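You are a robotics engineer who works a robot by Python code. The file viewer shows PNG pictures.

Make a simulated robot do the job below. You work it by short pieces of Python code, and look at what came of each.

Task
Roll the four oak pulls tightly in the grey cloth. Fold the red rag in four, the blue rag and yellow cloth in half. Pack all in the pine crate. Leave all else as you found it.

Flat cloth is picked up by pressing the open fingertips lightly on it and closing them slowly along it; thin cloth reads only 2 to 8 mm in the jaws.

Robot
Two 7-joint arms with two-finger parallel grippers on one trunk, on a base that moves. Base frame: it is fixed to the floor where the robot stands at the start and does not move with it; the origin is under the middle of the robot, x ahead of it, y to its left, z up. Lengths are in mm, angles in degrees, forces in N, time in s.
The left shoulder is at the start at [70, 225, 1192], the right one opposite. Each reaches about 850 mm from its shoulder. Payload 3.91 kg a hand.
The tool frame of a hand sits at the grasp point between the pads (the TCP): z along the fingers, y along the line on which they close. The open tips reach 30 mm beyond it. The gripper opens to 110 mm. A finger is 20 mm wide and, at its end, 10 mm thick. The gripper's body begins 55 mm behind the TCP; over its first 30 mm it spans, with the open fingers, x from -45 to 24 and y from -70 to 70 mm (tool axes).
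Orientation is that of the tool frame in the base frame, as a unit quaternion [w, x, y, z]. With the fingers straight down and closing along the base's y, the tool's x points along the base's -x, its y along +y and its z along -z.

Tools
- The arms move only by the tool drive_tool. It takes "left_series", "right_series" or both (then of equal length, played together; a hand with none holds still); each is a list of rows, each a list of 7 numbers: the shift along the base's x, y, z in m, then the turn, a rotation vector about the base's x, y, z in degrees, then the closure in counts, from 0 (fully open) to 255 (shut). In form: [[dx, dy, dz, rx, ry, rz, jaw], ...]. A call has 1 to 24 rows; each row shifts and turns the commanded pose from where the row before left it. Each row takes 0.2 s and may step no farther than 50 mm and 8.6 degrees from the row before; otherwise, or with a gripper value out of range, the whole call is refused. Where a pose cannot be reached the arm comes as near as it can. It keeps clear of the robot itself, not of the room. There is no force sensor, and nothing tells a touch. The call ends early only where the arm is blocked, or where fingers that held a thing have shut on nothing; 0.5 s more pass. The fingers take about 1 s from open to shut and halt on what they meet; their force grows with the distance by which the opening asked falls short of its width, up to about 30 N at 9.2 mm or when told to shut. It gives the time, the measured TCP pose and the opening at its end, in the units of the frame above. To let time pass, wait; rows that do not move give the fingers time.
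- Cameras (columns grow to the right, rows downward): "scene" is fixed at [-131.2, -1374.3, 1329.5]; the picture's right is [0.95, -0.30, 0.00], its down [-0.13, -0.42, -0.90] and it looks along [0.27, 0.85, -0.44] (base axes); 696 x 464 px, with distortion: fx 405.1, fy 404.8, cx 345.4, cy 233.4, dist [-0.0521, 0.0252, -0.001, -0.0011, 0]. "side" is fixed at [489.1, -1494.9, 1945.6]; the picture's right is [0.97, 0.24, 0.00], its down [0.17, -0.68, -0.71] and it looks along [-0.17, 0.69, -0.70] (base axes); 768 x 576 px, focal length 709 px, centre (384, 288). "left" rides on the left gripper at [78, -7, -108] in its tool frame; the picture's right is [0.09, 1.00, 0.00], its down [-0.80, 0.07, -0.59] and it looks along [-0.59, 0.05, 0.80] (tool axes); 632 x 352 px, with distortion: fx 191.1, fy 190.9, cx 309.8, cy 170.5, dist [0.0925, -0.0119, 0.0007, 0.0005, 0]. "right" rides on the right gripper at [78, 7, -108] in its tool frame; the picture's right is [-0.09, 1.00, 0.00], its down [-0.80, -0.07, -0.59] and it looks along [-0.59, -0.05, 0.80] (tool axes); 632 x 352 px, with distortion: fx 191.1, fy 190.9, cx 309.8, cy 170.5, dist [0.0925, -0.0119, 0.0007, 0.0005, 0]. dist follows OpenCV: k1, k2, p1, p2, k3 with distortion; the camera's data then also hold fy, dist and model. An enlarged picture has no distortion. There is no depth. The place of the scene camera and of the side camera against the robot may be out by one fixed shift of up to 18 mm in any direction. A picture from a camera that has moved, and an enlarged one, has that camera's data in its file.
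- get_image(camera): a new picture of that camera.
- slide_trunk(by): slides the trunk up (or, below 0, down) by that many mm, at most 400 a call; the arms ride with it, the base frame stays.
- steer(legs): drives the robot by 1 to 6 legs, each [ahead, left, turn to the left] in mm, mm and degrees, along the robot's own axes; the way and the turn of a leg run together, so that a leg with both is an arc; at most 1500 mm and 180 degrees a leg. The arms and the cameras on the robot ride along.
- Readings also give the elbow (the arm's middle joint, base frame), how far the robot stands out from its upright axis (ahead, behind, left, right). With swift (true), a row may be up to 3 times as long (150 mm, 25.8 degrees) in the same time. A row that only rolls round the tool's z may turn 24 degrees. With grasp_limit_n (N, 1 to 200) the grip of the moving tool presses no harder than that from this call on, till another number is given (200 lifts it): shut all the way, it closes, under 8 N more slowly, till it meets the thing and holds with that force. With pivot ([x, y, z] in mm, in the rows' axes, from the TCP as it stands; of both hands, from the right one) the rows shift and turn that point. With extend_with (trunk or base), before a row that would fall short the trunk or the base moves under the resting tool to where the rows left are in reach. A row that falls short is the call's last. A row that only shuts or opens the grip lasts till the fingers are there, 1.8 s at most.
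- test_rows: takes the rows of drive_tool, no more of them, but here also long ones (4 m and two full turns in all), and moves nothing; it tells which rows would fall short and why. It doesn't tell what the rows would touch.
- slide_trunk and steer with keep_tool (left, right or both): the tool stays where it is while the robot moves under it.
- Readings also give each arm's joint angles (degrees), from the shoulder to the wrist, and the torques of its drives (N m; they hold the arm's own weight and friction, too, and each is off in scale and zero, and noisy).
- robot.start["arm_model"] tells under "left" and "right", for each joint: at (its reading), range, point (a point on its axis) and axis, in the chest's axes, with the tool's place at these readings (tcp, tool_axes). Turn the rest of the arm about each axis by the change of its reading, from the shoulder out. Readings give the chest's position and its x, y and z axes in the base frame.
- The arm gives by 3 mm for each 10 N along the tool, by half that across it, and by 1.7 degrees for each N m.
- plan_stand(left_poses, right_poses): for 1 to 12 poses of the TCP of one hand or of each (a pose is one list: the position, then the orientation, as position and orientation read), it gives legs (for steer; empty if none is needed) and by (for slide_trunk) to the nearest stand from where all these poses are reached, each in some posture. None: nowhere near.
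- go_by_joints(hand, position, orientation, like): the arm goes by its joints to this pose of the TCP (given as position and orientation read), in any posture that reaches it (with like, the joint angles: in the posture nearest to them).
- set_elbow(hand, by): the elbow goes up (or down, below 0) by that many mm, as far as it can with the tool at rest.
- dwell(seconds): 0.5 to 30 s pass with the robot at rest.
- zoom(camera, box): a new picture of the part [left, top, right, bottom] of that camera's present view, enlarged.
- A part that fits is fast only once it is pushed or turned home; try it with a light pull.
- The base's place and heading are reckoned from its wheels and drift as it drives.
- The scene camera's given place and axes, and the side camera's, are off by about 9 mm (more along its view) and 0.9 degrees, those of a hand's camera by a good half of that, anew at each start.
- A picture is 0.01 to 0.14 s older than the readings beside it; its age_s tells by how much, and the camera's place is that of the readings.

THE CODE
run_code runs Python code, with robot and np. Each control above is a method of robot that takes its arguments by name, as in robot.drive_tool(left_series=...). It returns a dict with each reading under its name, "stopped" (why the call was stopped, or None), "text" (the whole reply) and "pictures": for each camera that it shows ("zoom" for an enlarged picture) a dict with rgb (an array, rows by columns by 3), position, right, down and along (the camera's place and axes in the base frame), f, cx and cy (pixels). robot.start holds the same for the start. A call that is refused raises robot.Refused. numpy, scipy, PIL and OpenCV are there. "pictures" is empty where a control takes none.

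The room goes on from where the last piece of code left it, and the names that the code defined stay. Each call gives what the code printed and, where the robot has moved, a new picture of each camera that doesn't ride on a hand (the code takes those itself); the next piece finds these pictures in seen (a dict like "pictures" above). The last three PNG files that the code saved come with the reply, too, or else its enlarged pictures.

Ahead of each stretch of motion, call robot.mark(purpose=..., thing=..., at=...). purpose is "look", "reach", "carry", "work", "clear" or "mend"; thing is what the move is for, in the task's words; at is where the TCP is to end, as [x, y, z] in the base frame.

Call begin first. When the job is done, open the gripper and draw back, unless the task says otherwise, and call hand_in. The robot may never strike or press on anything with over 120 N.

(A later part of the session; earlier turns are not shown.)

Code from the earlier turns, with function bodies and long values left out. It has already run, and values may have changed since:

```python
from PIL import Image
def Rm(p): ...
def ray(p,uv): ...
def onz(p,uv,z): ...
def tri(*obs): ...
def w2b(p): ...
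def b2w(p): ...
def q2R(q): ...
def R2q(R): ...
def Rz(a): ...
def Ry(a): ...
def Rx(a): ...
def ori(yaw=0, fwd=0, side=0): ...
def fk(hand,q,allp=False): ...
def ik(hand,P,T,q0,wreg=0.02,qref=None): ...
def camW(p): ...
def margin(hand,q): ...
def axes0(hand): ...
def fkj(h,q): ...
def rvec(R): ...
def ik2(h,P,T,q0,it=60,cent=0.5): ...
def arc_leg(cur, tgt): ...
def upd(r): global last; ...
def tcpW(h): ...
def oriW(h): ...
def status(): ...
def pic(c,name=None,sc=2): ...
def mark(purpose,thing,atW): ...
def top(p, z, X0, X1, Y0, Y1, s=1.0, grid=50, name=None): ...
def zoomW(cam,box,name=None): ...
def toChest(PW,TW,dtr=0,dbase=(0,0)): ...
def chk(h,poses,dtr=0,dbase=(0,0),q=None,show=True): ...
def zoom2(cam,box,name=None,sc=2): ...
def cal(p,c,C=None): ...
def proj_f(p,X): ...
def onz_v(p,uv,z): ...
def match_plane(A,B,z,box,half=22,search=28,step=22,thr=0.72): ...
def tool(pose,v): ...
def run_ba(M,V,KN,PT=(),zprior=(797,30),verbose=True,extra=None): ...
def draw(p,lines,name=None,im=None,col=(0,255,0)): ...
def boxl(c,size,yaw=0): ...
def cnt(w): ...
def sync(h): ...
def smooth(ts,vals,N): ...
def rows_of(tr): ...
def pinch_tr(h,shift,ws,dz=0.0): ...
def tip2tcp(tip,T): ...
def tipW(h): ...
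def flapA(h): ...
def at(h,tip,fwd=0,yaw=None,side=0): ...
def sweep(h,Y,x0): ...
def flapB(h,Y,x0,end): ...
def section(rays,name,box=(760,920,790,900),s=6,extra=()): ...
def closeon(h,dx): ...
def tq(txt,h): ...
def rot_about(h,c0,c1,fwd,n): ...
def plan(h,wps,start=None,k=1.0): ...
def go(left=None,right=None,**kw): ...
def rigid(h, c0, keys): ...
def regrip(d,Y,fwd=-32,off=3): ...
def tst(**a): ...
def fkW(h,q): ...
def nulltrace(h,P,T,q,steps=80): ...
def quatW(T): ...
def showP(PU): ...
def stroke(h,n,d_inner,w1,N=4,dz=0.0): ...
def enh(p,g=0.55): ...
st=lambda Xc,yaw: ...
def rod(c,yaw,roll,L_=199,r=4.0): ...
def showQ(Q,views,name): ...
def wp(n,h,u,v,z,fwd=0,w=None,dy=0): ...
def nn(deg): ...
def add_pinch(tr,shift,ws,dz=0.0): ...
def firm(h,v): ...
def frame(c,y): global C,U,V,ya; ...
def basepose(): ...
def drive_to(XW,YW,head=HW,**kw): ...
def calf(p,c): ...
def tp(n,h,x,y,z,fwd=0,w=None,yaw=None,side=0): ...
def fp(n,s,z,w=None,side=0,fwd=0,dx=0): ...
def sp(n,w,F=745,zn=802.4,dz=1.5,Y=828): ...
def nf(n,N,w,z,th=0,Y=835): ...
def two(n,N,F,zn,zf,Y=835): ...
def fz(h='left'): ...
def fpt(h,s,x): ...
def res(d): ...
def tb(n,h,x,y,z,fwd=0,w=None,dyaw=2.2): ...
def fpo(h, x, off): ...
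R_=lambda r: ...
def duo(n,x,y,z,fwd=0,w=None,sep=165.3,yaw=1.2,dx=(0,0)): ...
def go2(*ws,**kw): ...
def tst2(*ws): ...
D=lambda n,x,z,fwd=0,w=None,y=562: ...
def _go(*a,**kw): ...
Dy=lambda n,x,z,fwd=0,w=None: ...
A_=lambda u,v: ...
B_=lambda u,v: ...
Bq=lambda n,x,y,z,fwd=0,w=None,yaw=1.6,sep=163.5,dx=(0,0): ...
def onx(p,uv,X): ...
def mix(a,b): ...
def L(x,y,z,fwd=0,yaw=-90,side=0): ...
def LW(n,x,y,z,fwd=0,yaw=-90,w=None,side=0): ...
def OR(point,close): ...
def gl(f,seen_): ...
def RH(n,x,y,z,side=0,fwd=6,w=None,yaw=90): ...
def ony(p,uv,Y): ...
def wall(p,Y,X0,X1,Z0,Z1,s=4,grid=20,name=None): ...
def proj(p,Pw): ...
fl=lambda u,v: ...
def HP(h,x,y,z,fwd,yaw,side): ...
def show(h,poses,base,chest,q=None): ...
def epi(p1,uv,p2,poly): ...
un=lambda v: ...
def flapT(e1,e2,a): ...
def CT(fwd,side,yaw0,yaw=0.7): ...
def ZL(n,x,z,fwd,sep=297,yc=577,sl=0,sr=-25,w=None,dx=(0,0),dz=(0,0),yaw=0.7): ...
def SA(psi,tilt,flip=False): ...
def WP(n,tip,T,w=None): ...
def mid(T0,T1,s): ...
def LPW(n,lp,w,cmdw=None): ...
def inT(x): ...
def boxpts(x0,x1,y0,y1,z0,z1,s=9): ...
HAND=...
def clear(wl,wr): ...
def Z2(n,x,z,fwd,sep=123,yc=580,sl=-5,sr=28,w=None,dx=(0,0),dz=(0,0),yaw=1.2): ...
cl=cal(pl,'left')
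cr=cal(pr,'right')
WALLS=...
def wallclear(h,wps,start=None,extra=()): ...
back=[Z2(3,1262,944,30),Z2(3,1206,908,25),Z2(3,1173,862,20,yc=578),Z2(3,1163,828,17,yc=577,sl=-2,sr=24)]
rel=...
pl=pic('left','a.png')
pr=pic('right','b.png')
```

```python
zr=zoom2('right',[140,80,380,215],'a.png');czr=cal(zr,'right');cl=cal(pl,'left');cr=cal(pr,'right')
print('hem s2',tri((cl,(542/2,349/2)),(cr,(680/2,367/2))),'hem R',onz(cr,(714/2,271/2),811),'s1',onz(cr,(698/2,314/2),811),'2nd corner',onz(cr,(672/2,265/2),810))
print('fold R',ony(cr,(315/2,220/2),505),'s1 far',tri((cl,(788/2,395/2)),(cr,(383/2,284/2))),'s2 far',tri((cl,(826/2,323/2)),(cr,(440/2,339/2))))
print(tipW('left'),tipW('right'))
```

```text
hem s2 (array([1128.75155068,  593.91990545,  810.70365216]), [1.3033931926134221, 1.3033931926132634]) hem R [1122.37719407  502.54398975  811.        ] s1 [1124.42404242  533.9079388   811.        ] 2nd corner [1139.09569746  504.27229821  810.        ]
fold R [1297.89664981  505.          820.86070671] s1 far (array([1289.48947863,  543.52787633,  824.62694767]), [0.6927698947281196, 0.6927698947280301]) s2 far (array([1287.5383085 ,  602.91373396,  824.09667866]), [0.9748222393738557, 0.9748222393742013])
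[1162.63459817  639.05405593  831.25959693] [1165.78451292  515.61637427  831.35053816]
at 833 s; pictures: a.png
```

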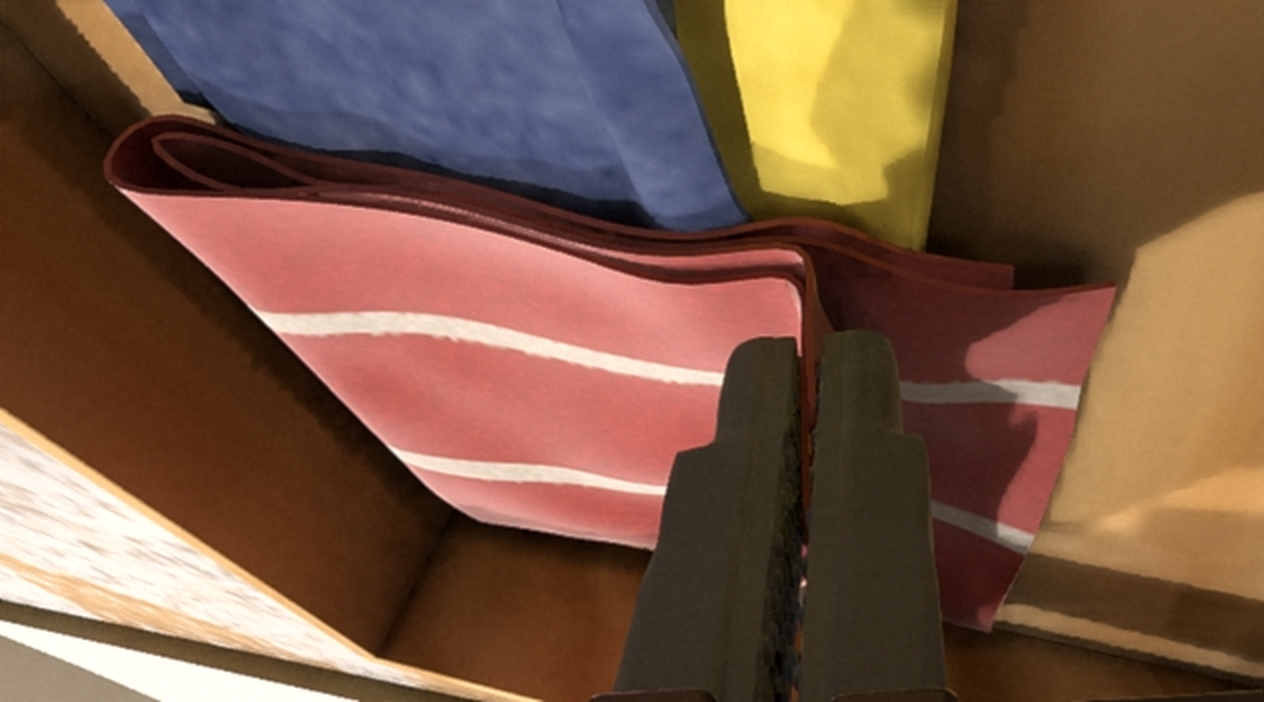

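```python
rel=[Z2(3,1164,831,17,yc=577,sl=-2,sr=24,w=14),Z2(3,1134,833,15,yc=577,sl=-2,sr=22,w=16),Z2(3,1112,885,12,yc=577,sl=-2,sr=17,w=24),Z2(3,1085,940,8,yc=568,sl=-1,sr=9,w=40,sep=126)]
mark('clear','red rag',(1081,568,970))
go2(*rel)
pl=pic('left','a.png');pr=pic('right','b.png');zr=zoom2('right',[100,60,330,200],'c.png')
```

```text
left t 836.7 [1078.1  632.7  970.6] off [-1.3  1.3  0.9] rot [ 0.1 -0.3 -0.2] w 40.8 q [86, 20, -116, 86, -58, -9, 66] tq [18.34, 0.42, 9.33, 0.06, 0.06, -0.13, 0.11]
right t 836.7 [1081.8  499.8  970.3] off [-0.5 -0.4  1. ] rot [ 0.1  0.1 -0.1] w 40.4 q [85, 23, -115, 87, -51, -6, 62] tq [23.86, 0.0, 7.2, 0.09, 0.48, 0.08, -0.06]
at 837 s; pictures: scene, side, a.png, b.png, c.png
```

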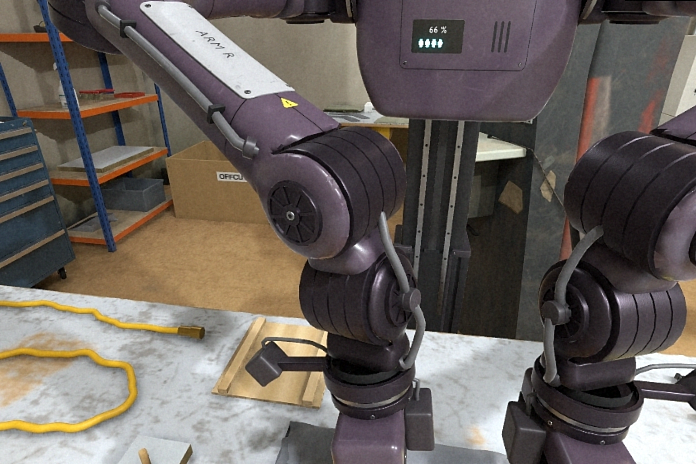

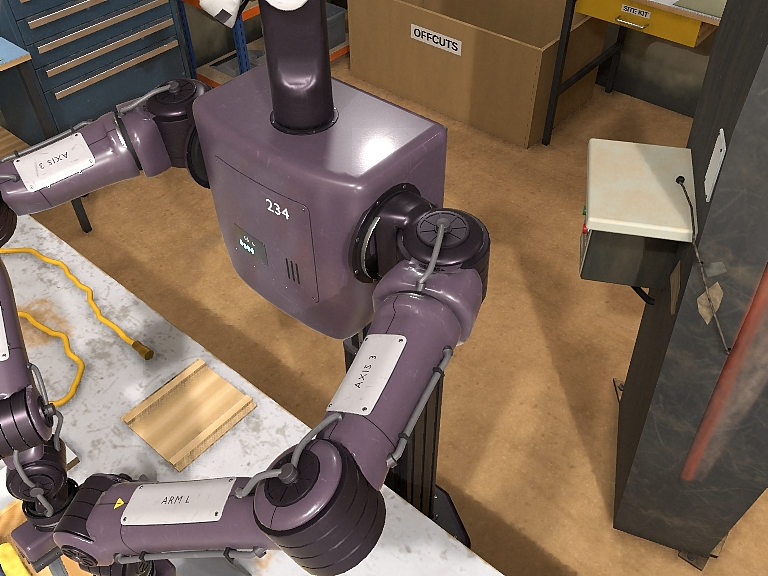

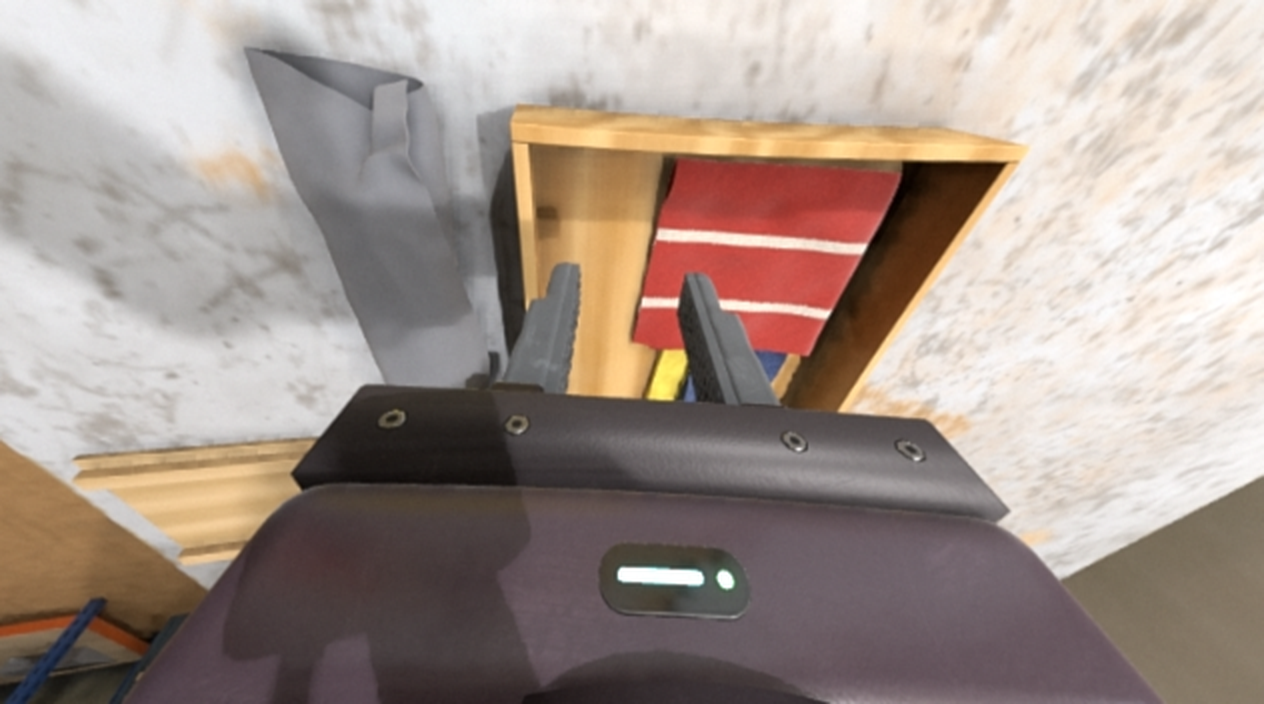

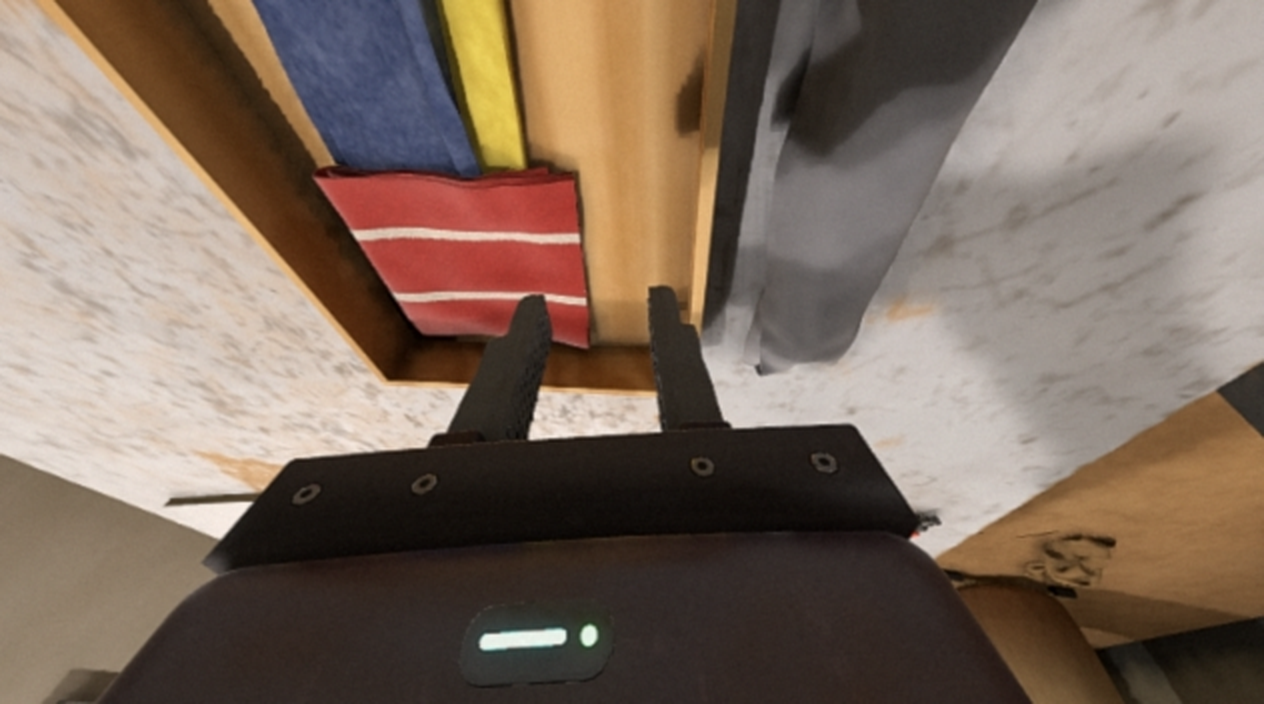

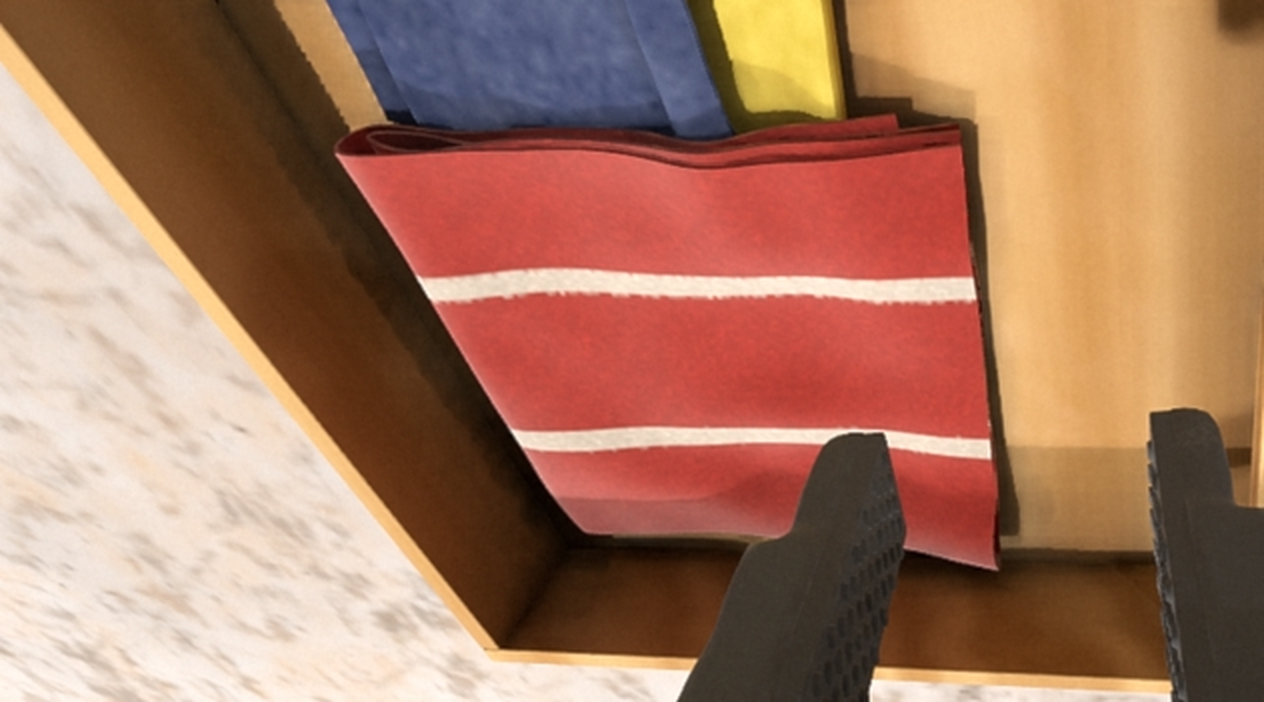

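```python
zl=zoom2('left',[100,10,260,200],'c.png');czl=cal(zl,'left');cl=cal(pl,'left');cr=cal(pr,'right')
a=top(cl,825,860,1340,300,720,1.6,50);b=top(cr,825,860,1340,300,720,1.6,50)
Image.fromarray(np.hstack([a,b])).save('a.png')
zr=zoom2('right',[350,0,540,200],'b.png')
```

```text
at 837 s; pictures: c.png, a.png, b.png
```

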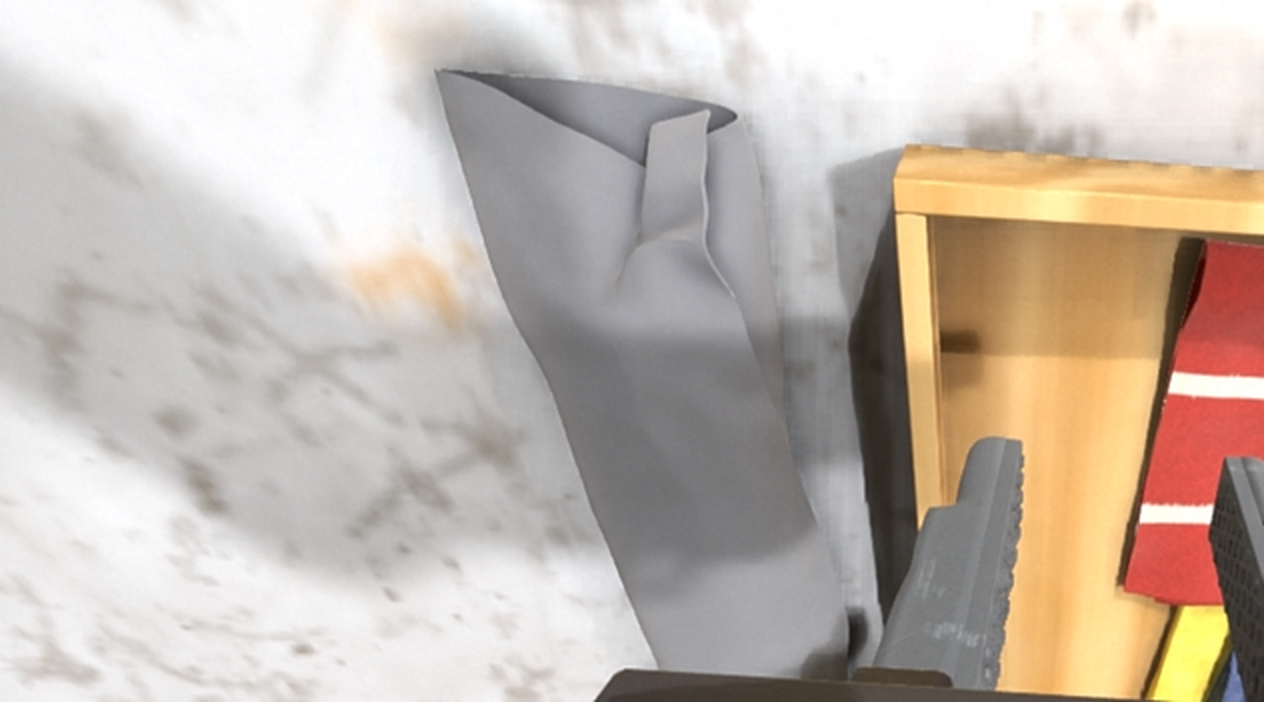

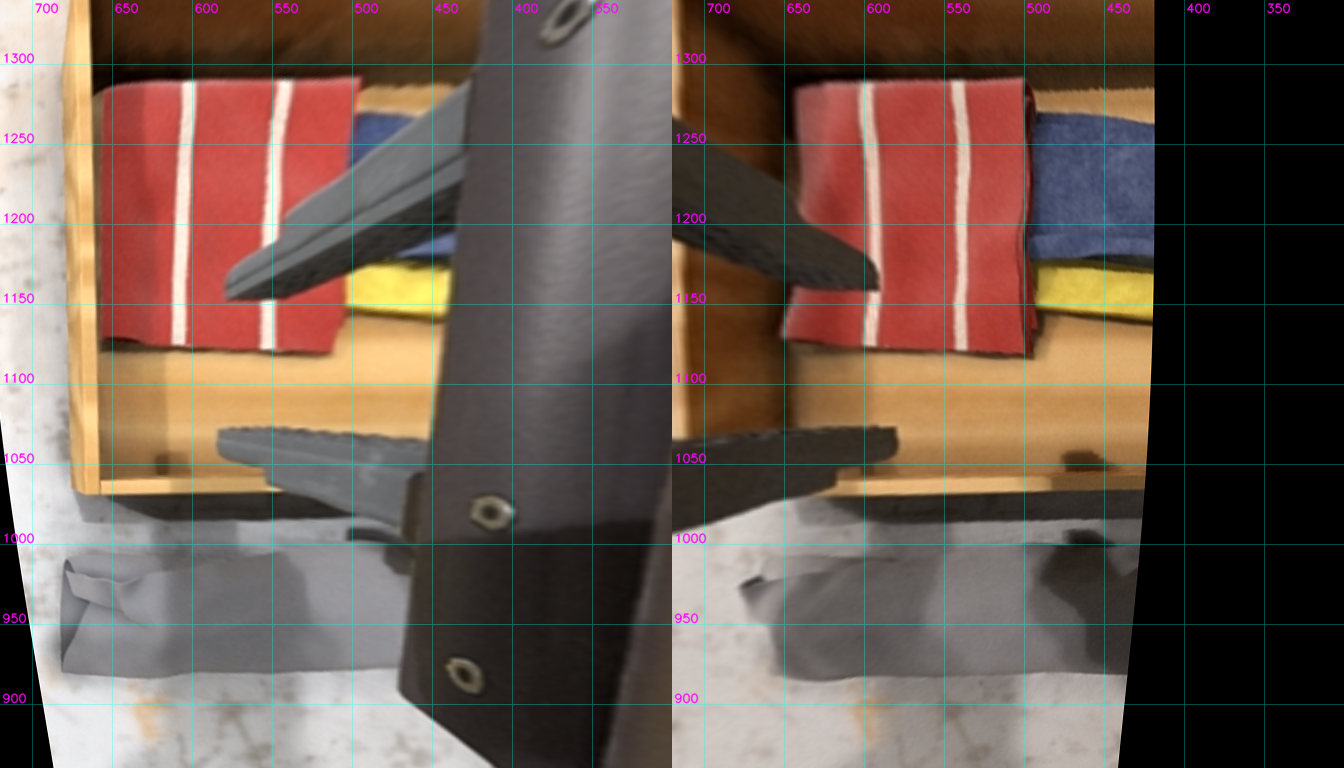

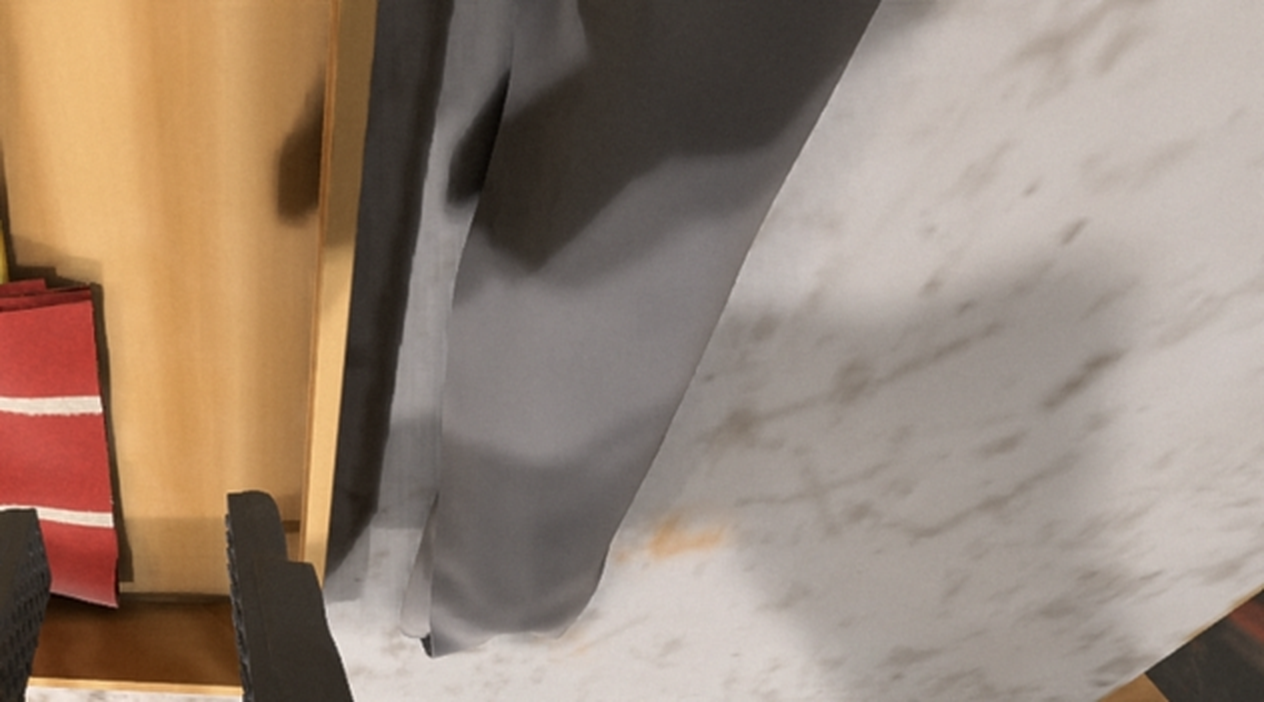

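```python
def RG(n,x,y,z,w=None,yaw=2.0,sep=126,fwd=0): return ZL(n,x,z,fwd,sep=sep,yc=y,sl=0,sr=0,w=w,yaw=yaw)
mark('reach','grey cloth roll',(957,512,835))
go2(RG(4,1005,532,930,w=70),RG(3,958,512,890,w=87))
pl=pic('left','a.png');pr=pic('right','b.png');cl=cal(pl,'left');cr=cal(pr,'right')
a=top(cl,820,880,1060,480,720,3,20);b=top(cr,820,880,1060,310,550,3,20)
Image.fromarray(np.hstack([a,b])).save('c.png')
```

```text
left t 838.7 [954.3 575.7 920.8] off [-1.5  0.8  0.8] rot [ 0.1  0.1 -0.2] w 87.2 q [77, 12, -116, 92, -61, -13, 80] tq [16.01, -0.78, 8.78, 1.41, 0.05, 0.05, 0.0]
right t 838.7 [959.2 447.8 920.8] off [-1.  -1.3  0.8] rot [ 0.2 -0.1  0.2] w 87.2 q [81, 26, -122, 100, -56, -14, 71] tq [20.76, 0.54, 6.31, 2.25, -0.11, 0.17, -0.06]
at 839 s; pictures: scene, side, a.png, b.png, c.png
```

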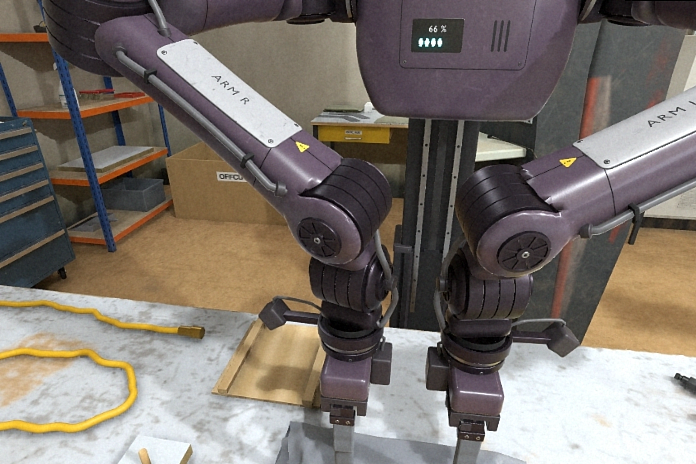

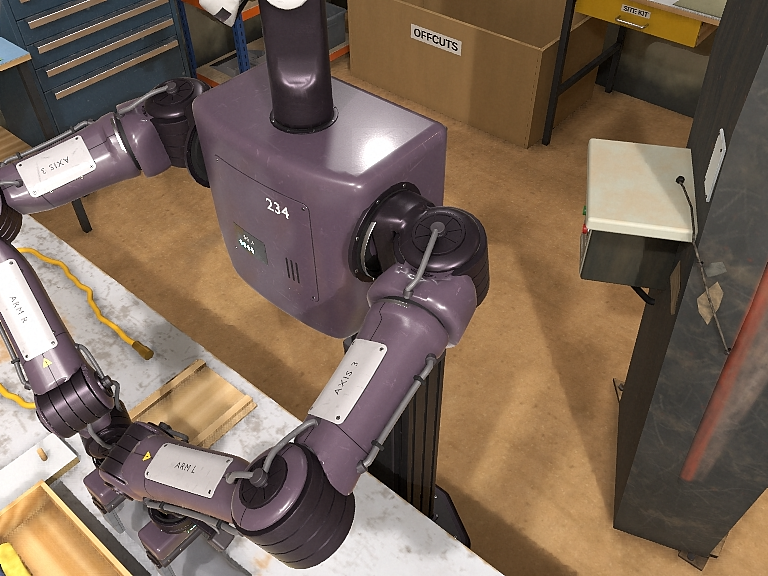

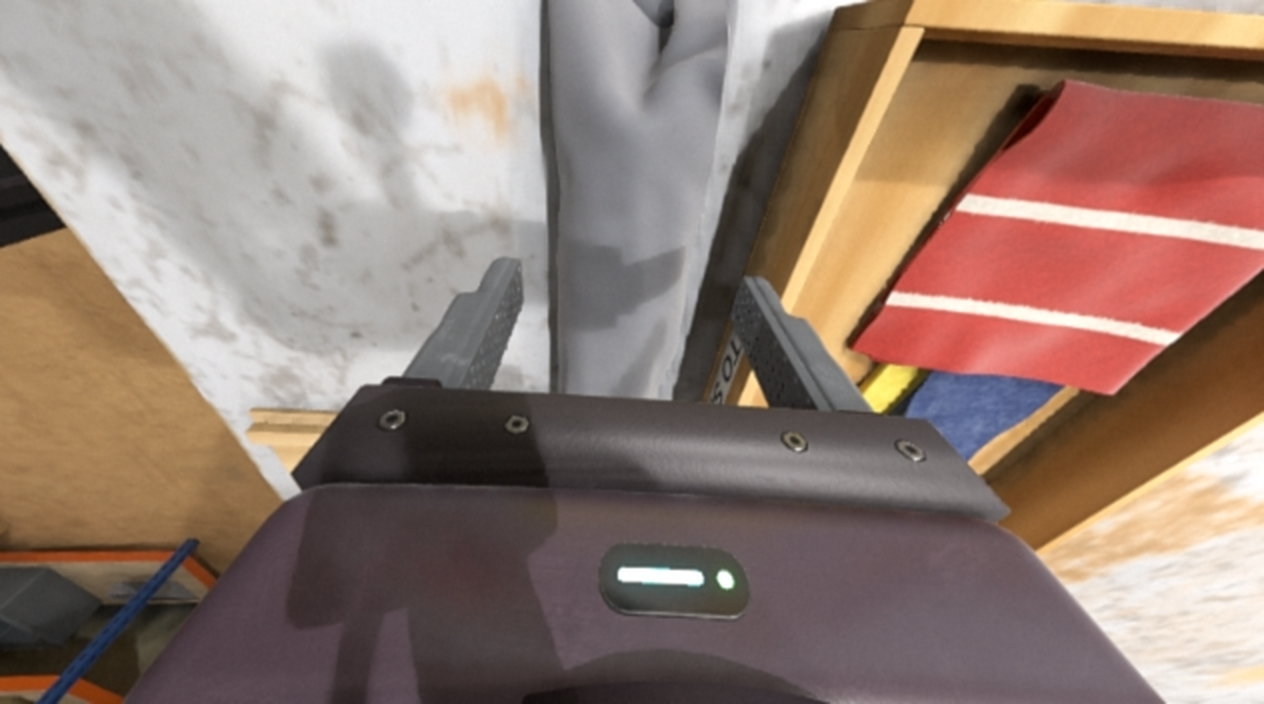

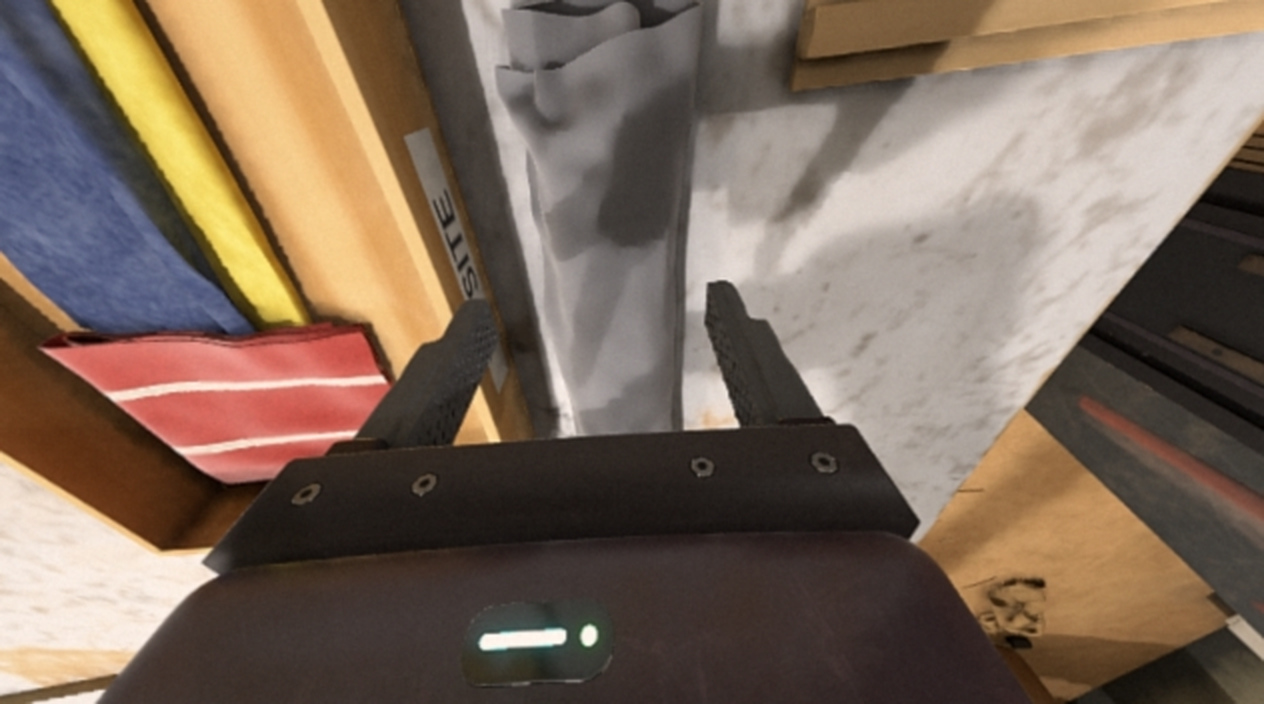

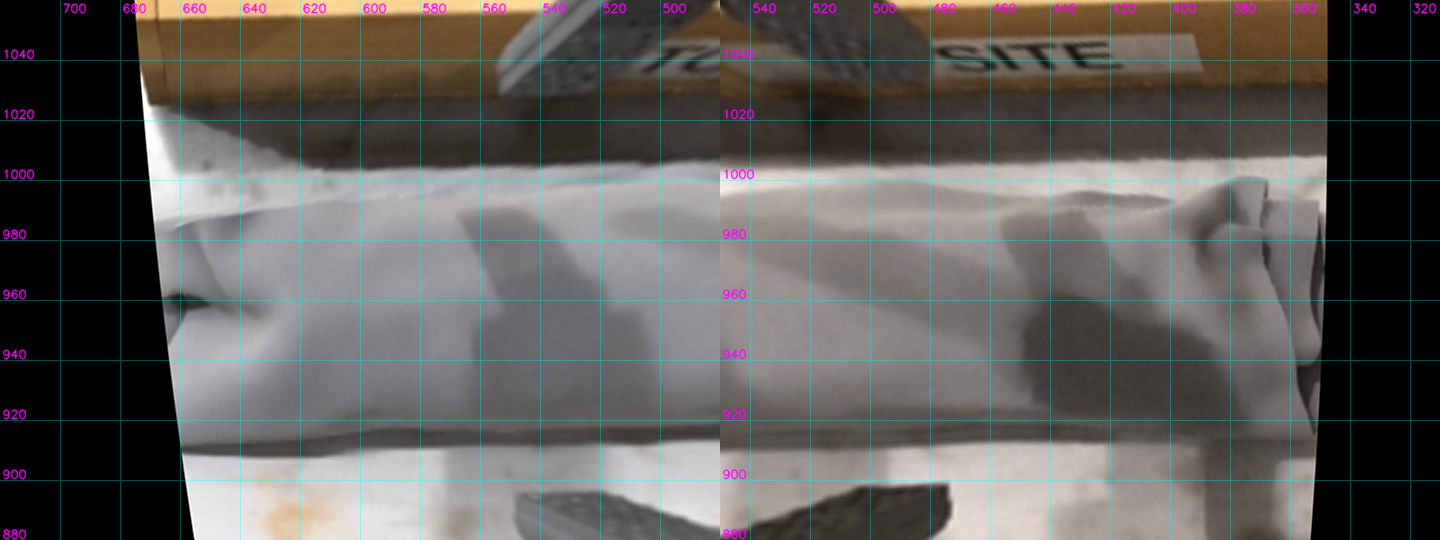

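```python
mark('reach','grey cloth roll',(950,512,834.5))
go2(RG(2,951,512,858,yaw=1.3),RG(4,950,512,804.5,yaw=1.3))
go2(RG(6,950,512,804.5,yaw=1.3,w=0),grasp_limit_n=8)
pl=pic('left','a.png');pr=pic('right','b.png');zs=zoom2('scene',[260,370,540,464],'c.png')
```

```text
left t 840.3 [947.1 575.1 835.7] off [-1.5  0.2  1.2] rot [ 0.2 -0.3  0.1] w 87.2 q [67, 8, -121, 78, -52, -16, 72] tq [14.77, -1.25, 8.4, 1.71, 0.0, -0.14, 0.04]
right t 840.3 [950.5 447.7 835.3] off [-1.  -1.3  0.8] rot [0.2 0.1 0.4] w 87.2 q [71, 21, -126, 87, -46, -16, 65] tq [20.21, 0.65, 5.45, 3.16, 0.05, -0.08, -0.06]
left t 845.3 [947.5 575.4 835.8] off [-1.1  0.5  1.3] rot [0.2 0.1 0.2] w 44.0 q [68, 8, -122, 78, -52, -15, 72] tq [14.01, -1.66, 7.28, 1.82, 0.24, -0.11, -0.07]
right t 845.3 [950.6 448.  835.4] off [-0.8 -1.   0.9] rot [ 0.2 -0.2 -0. ] w 44.0 q [71, 21, -126, 87, -46, -16, 65] tq [20.05, -0.1, 6.15, 3.27, 0.48, 0.11, -0.02]
at 845 s; pictures: scene, side, a.png, b.png, c.png
```

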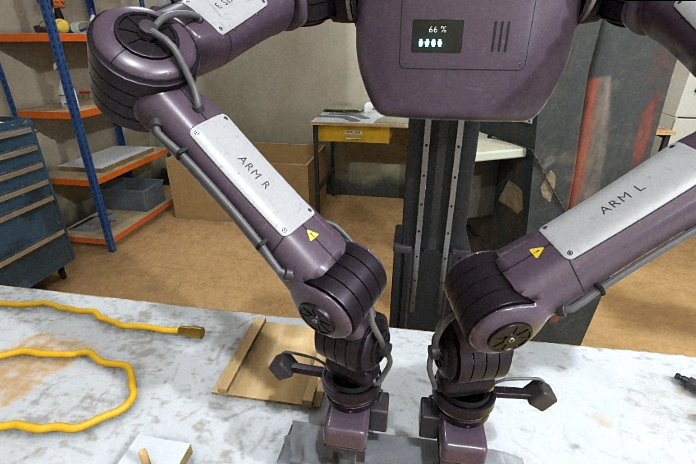

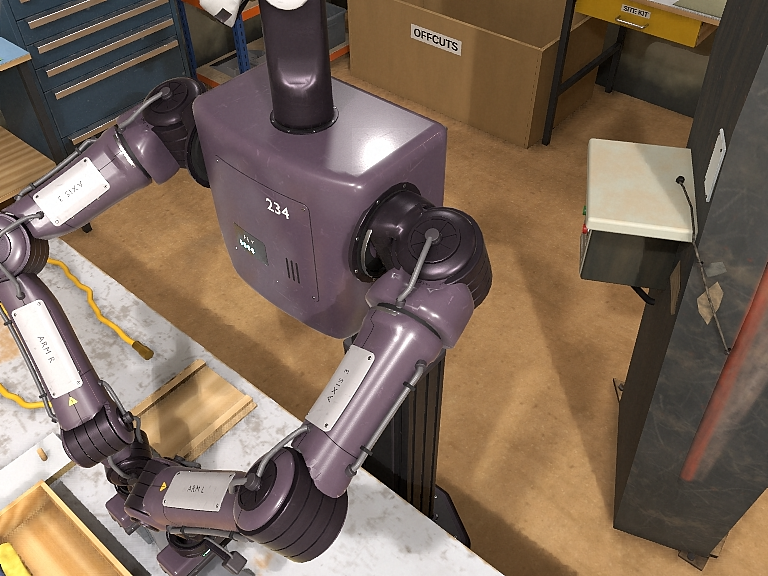

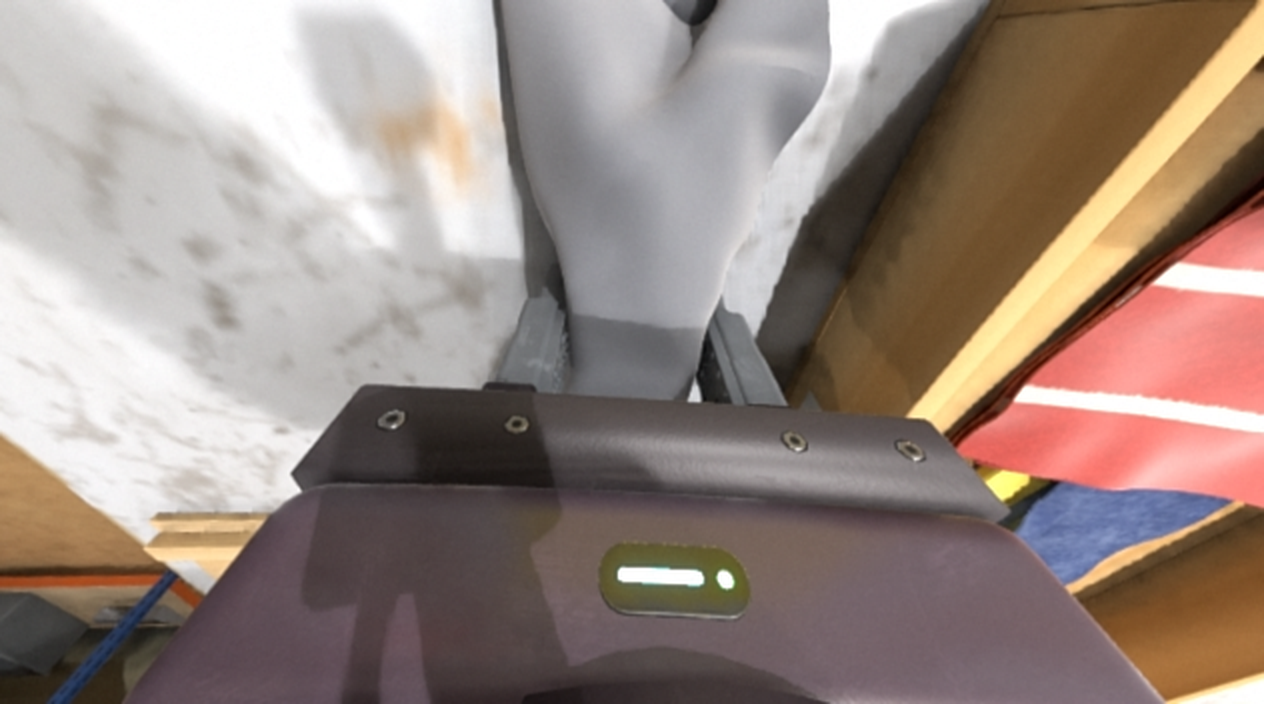

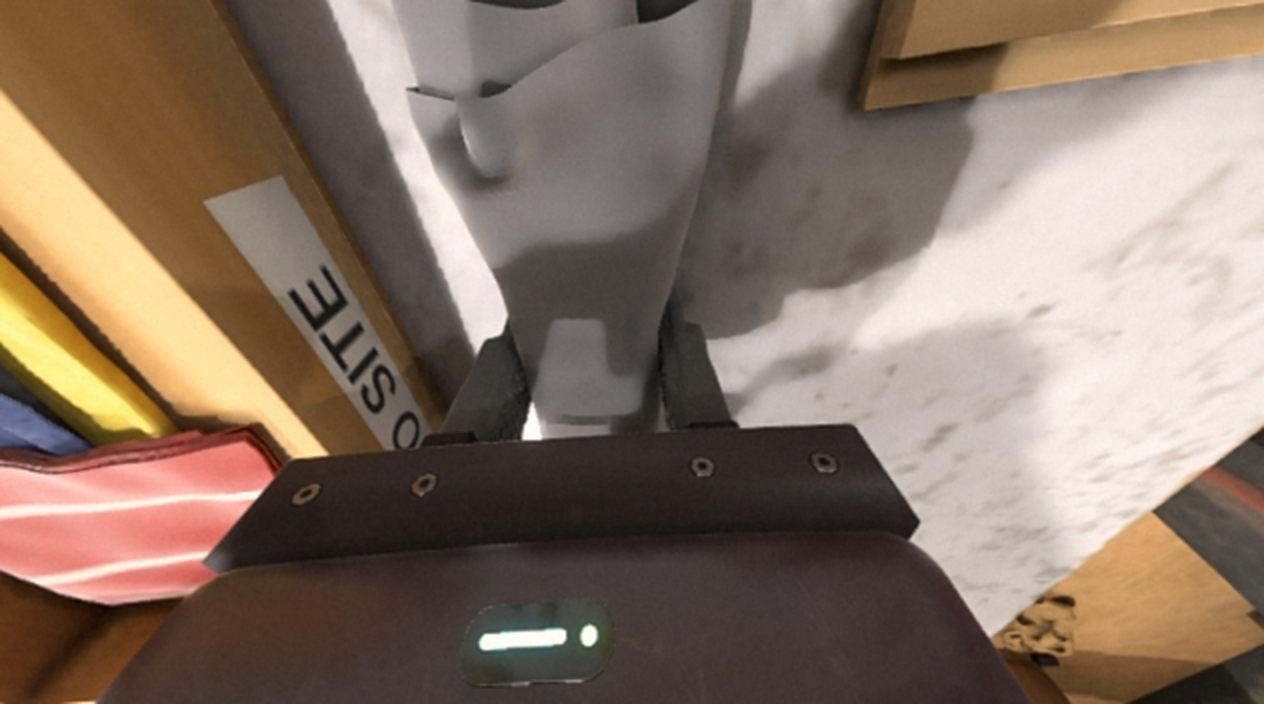

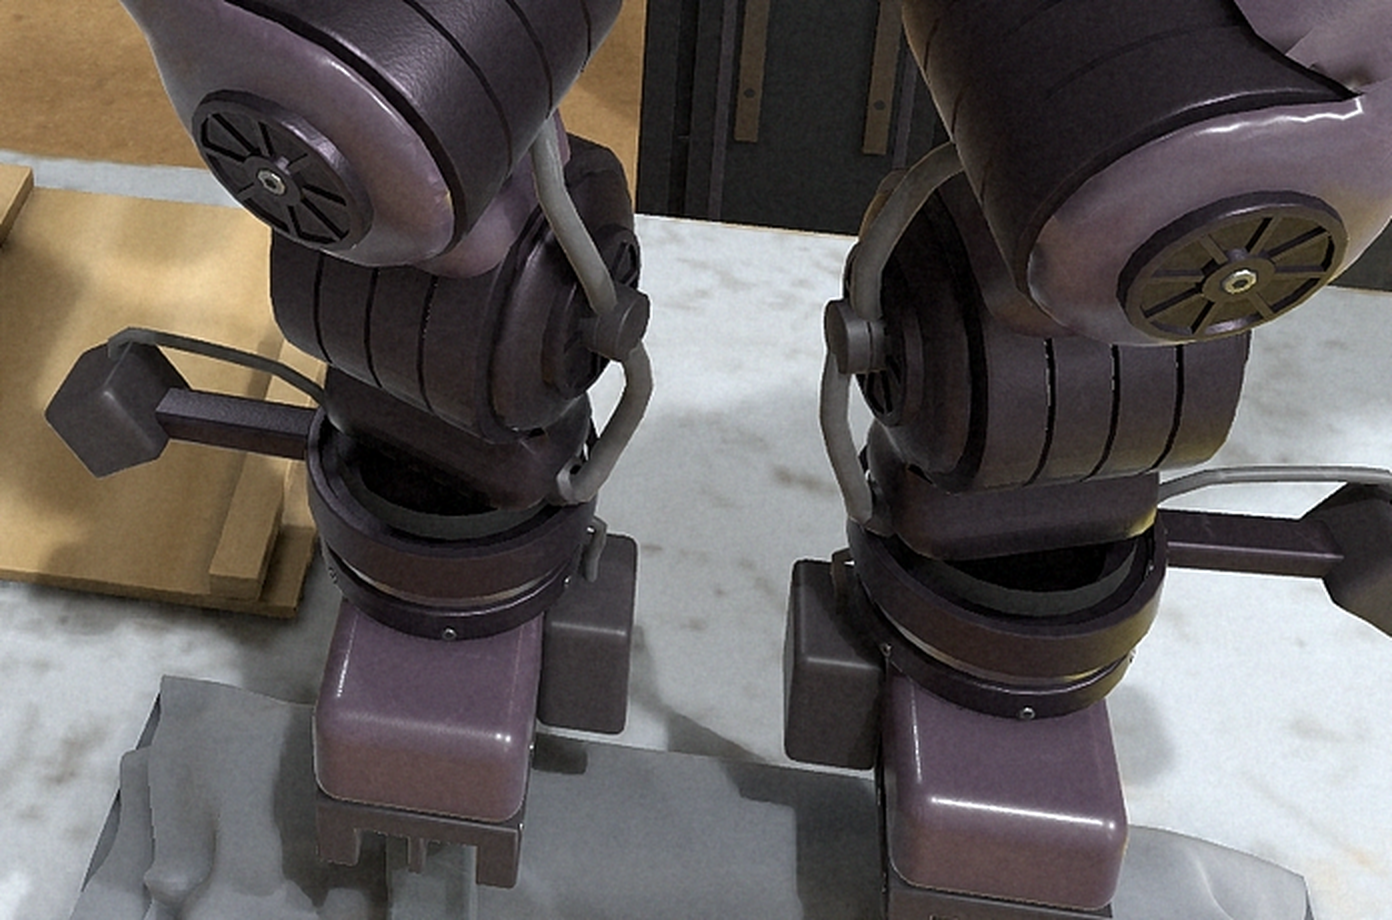

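```python
mark('carry','grey cloth roll',(1092,465,848))
go2(RG(2,950,512,822,yaw=1.3),RG(5,958,505,902,yaw=1.3))
pl=pic('left','a.png');pr=pic('right','b.png');zs=zoom2('scene',[250,340,560,464],'c.png')
```

```text
left t 847.3 [955.5 568.5 933.1] off [-1.1  0.6  1.1] rot [0.2 0.1 0.2] w 44.0 q [78, 12, -115, 92, -63, -13, 81] tq [15.8, -1.17, 9.81, 1.4, 0.03, 0.05, -0.04]
right t 847.3 [958.8 440.8 932.7] off [-0.6 -1.2  0.7] rot [ 0.2 -0.3 -0. ] w 44.0 q [83, 28, -121, 103, -57, -14, 72] tq [19.77, -0.06, 6.73, 2.13, 0.13, -0.02, -0.04]
at 847 s; pictures: scene, side, a.png, b.png, c.png
```

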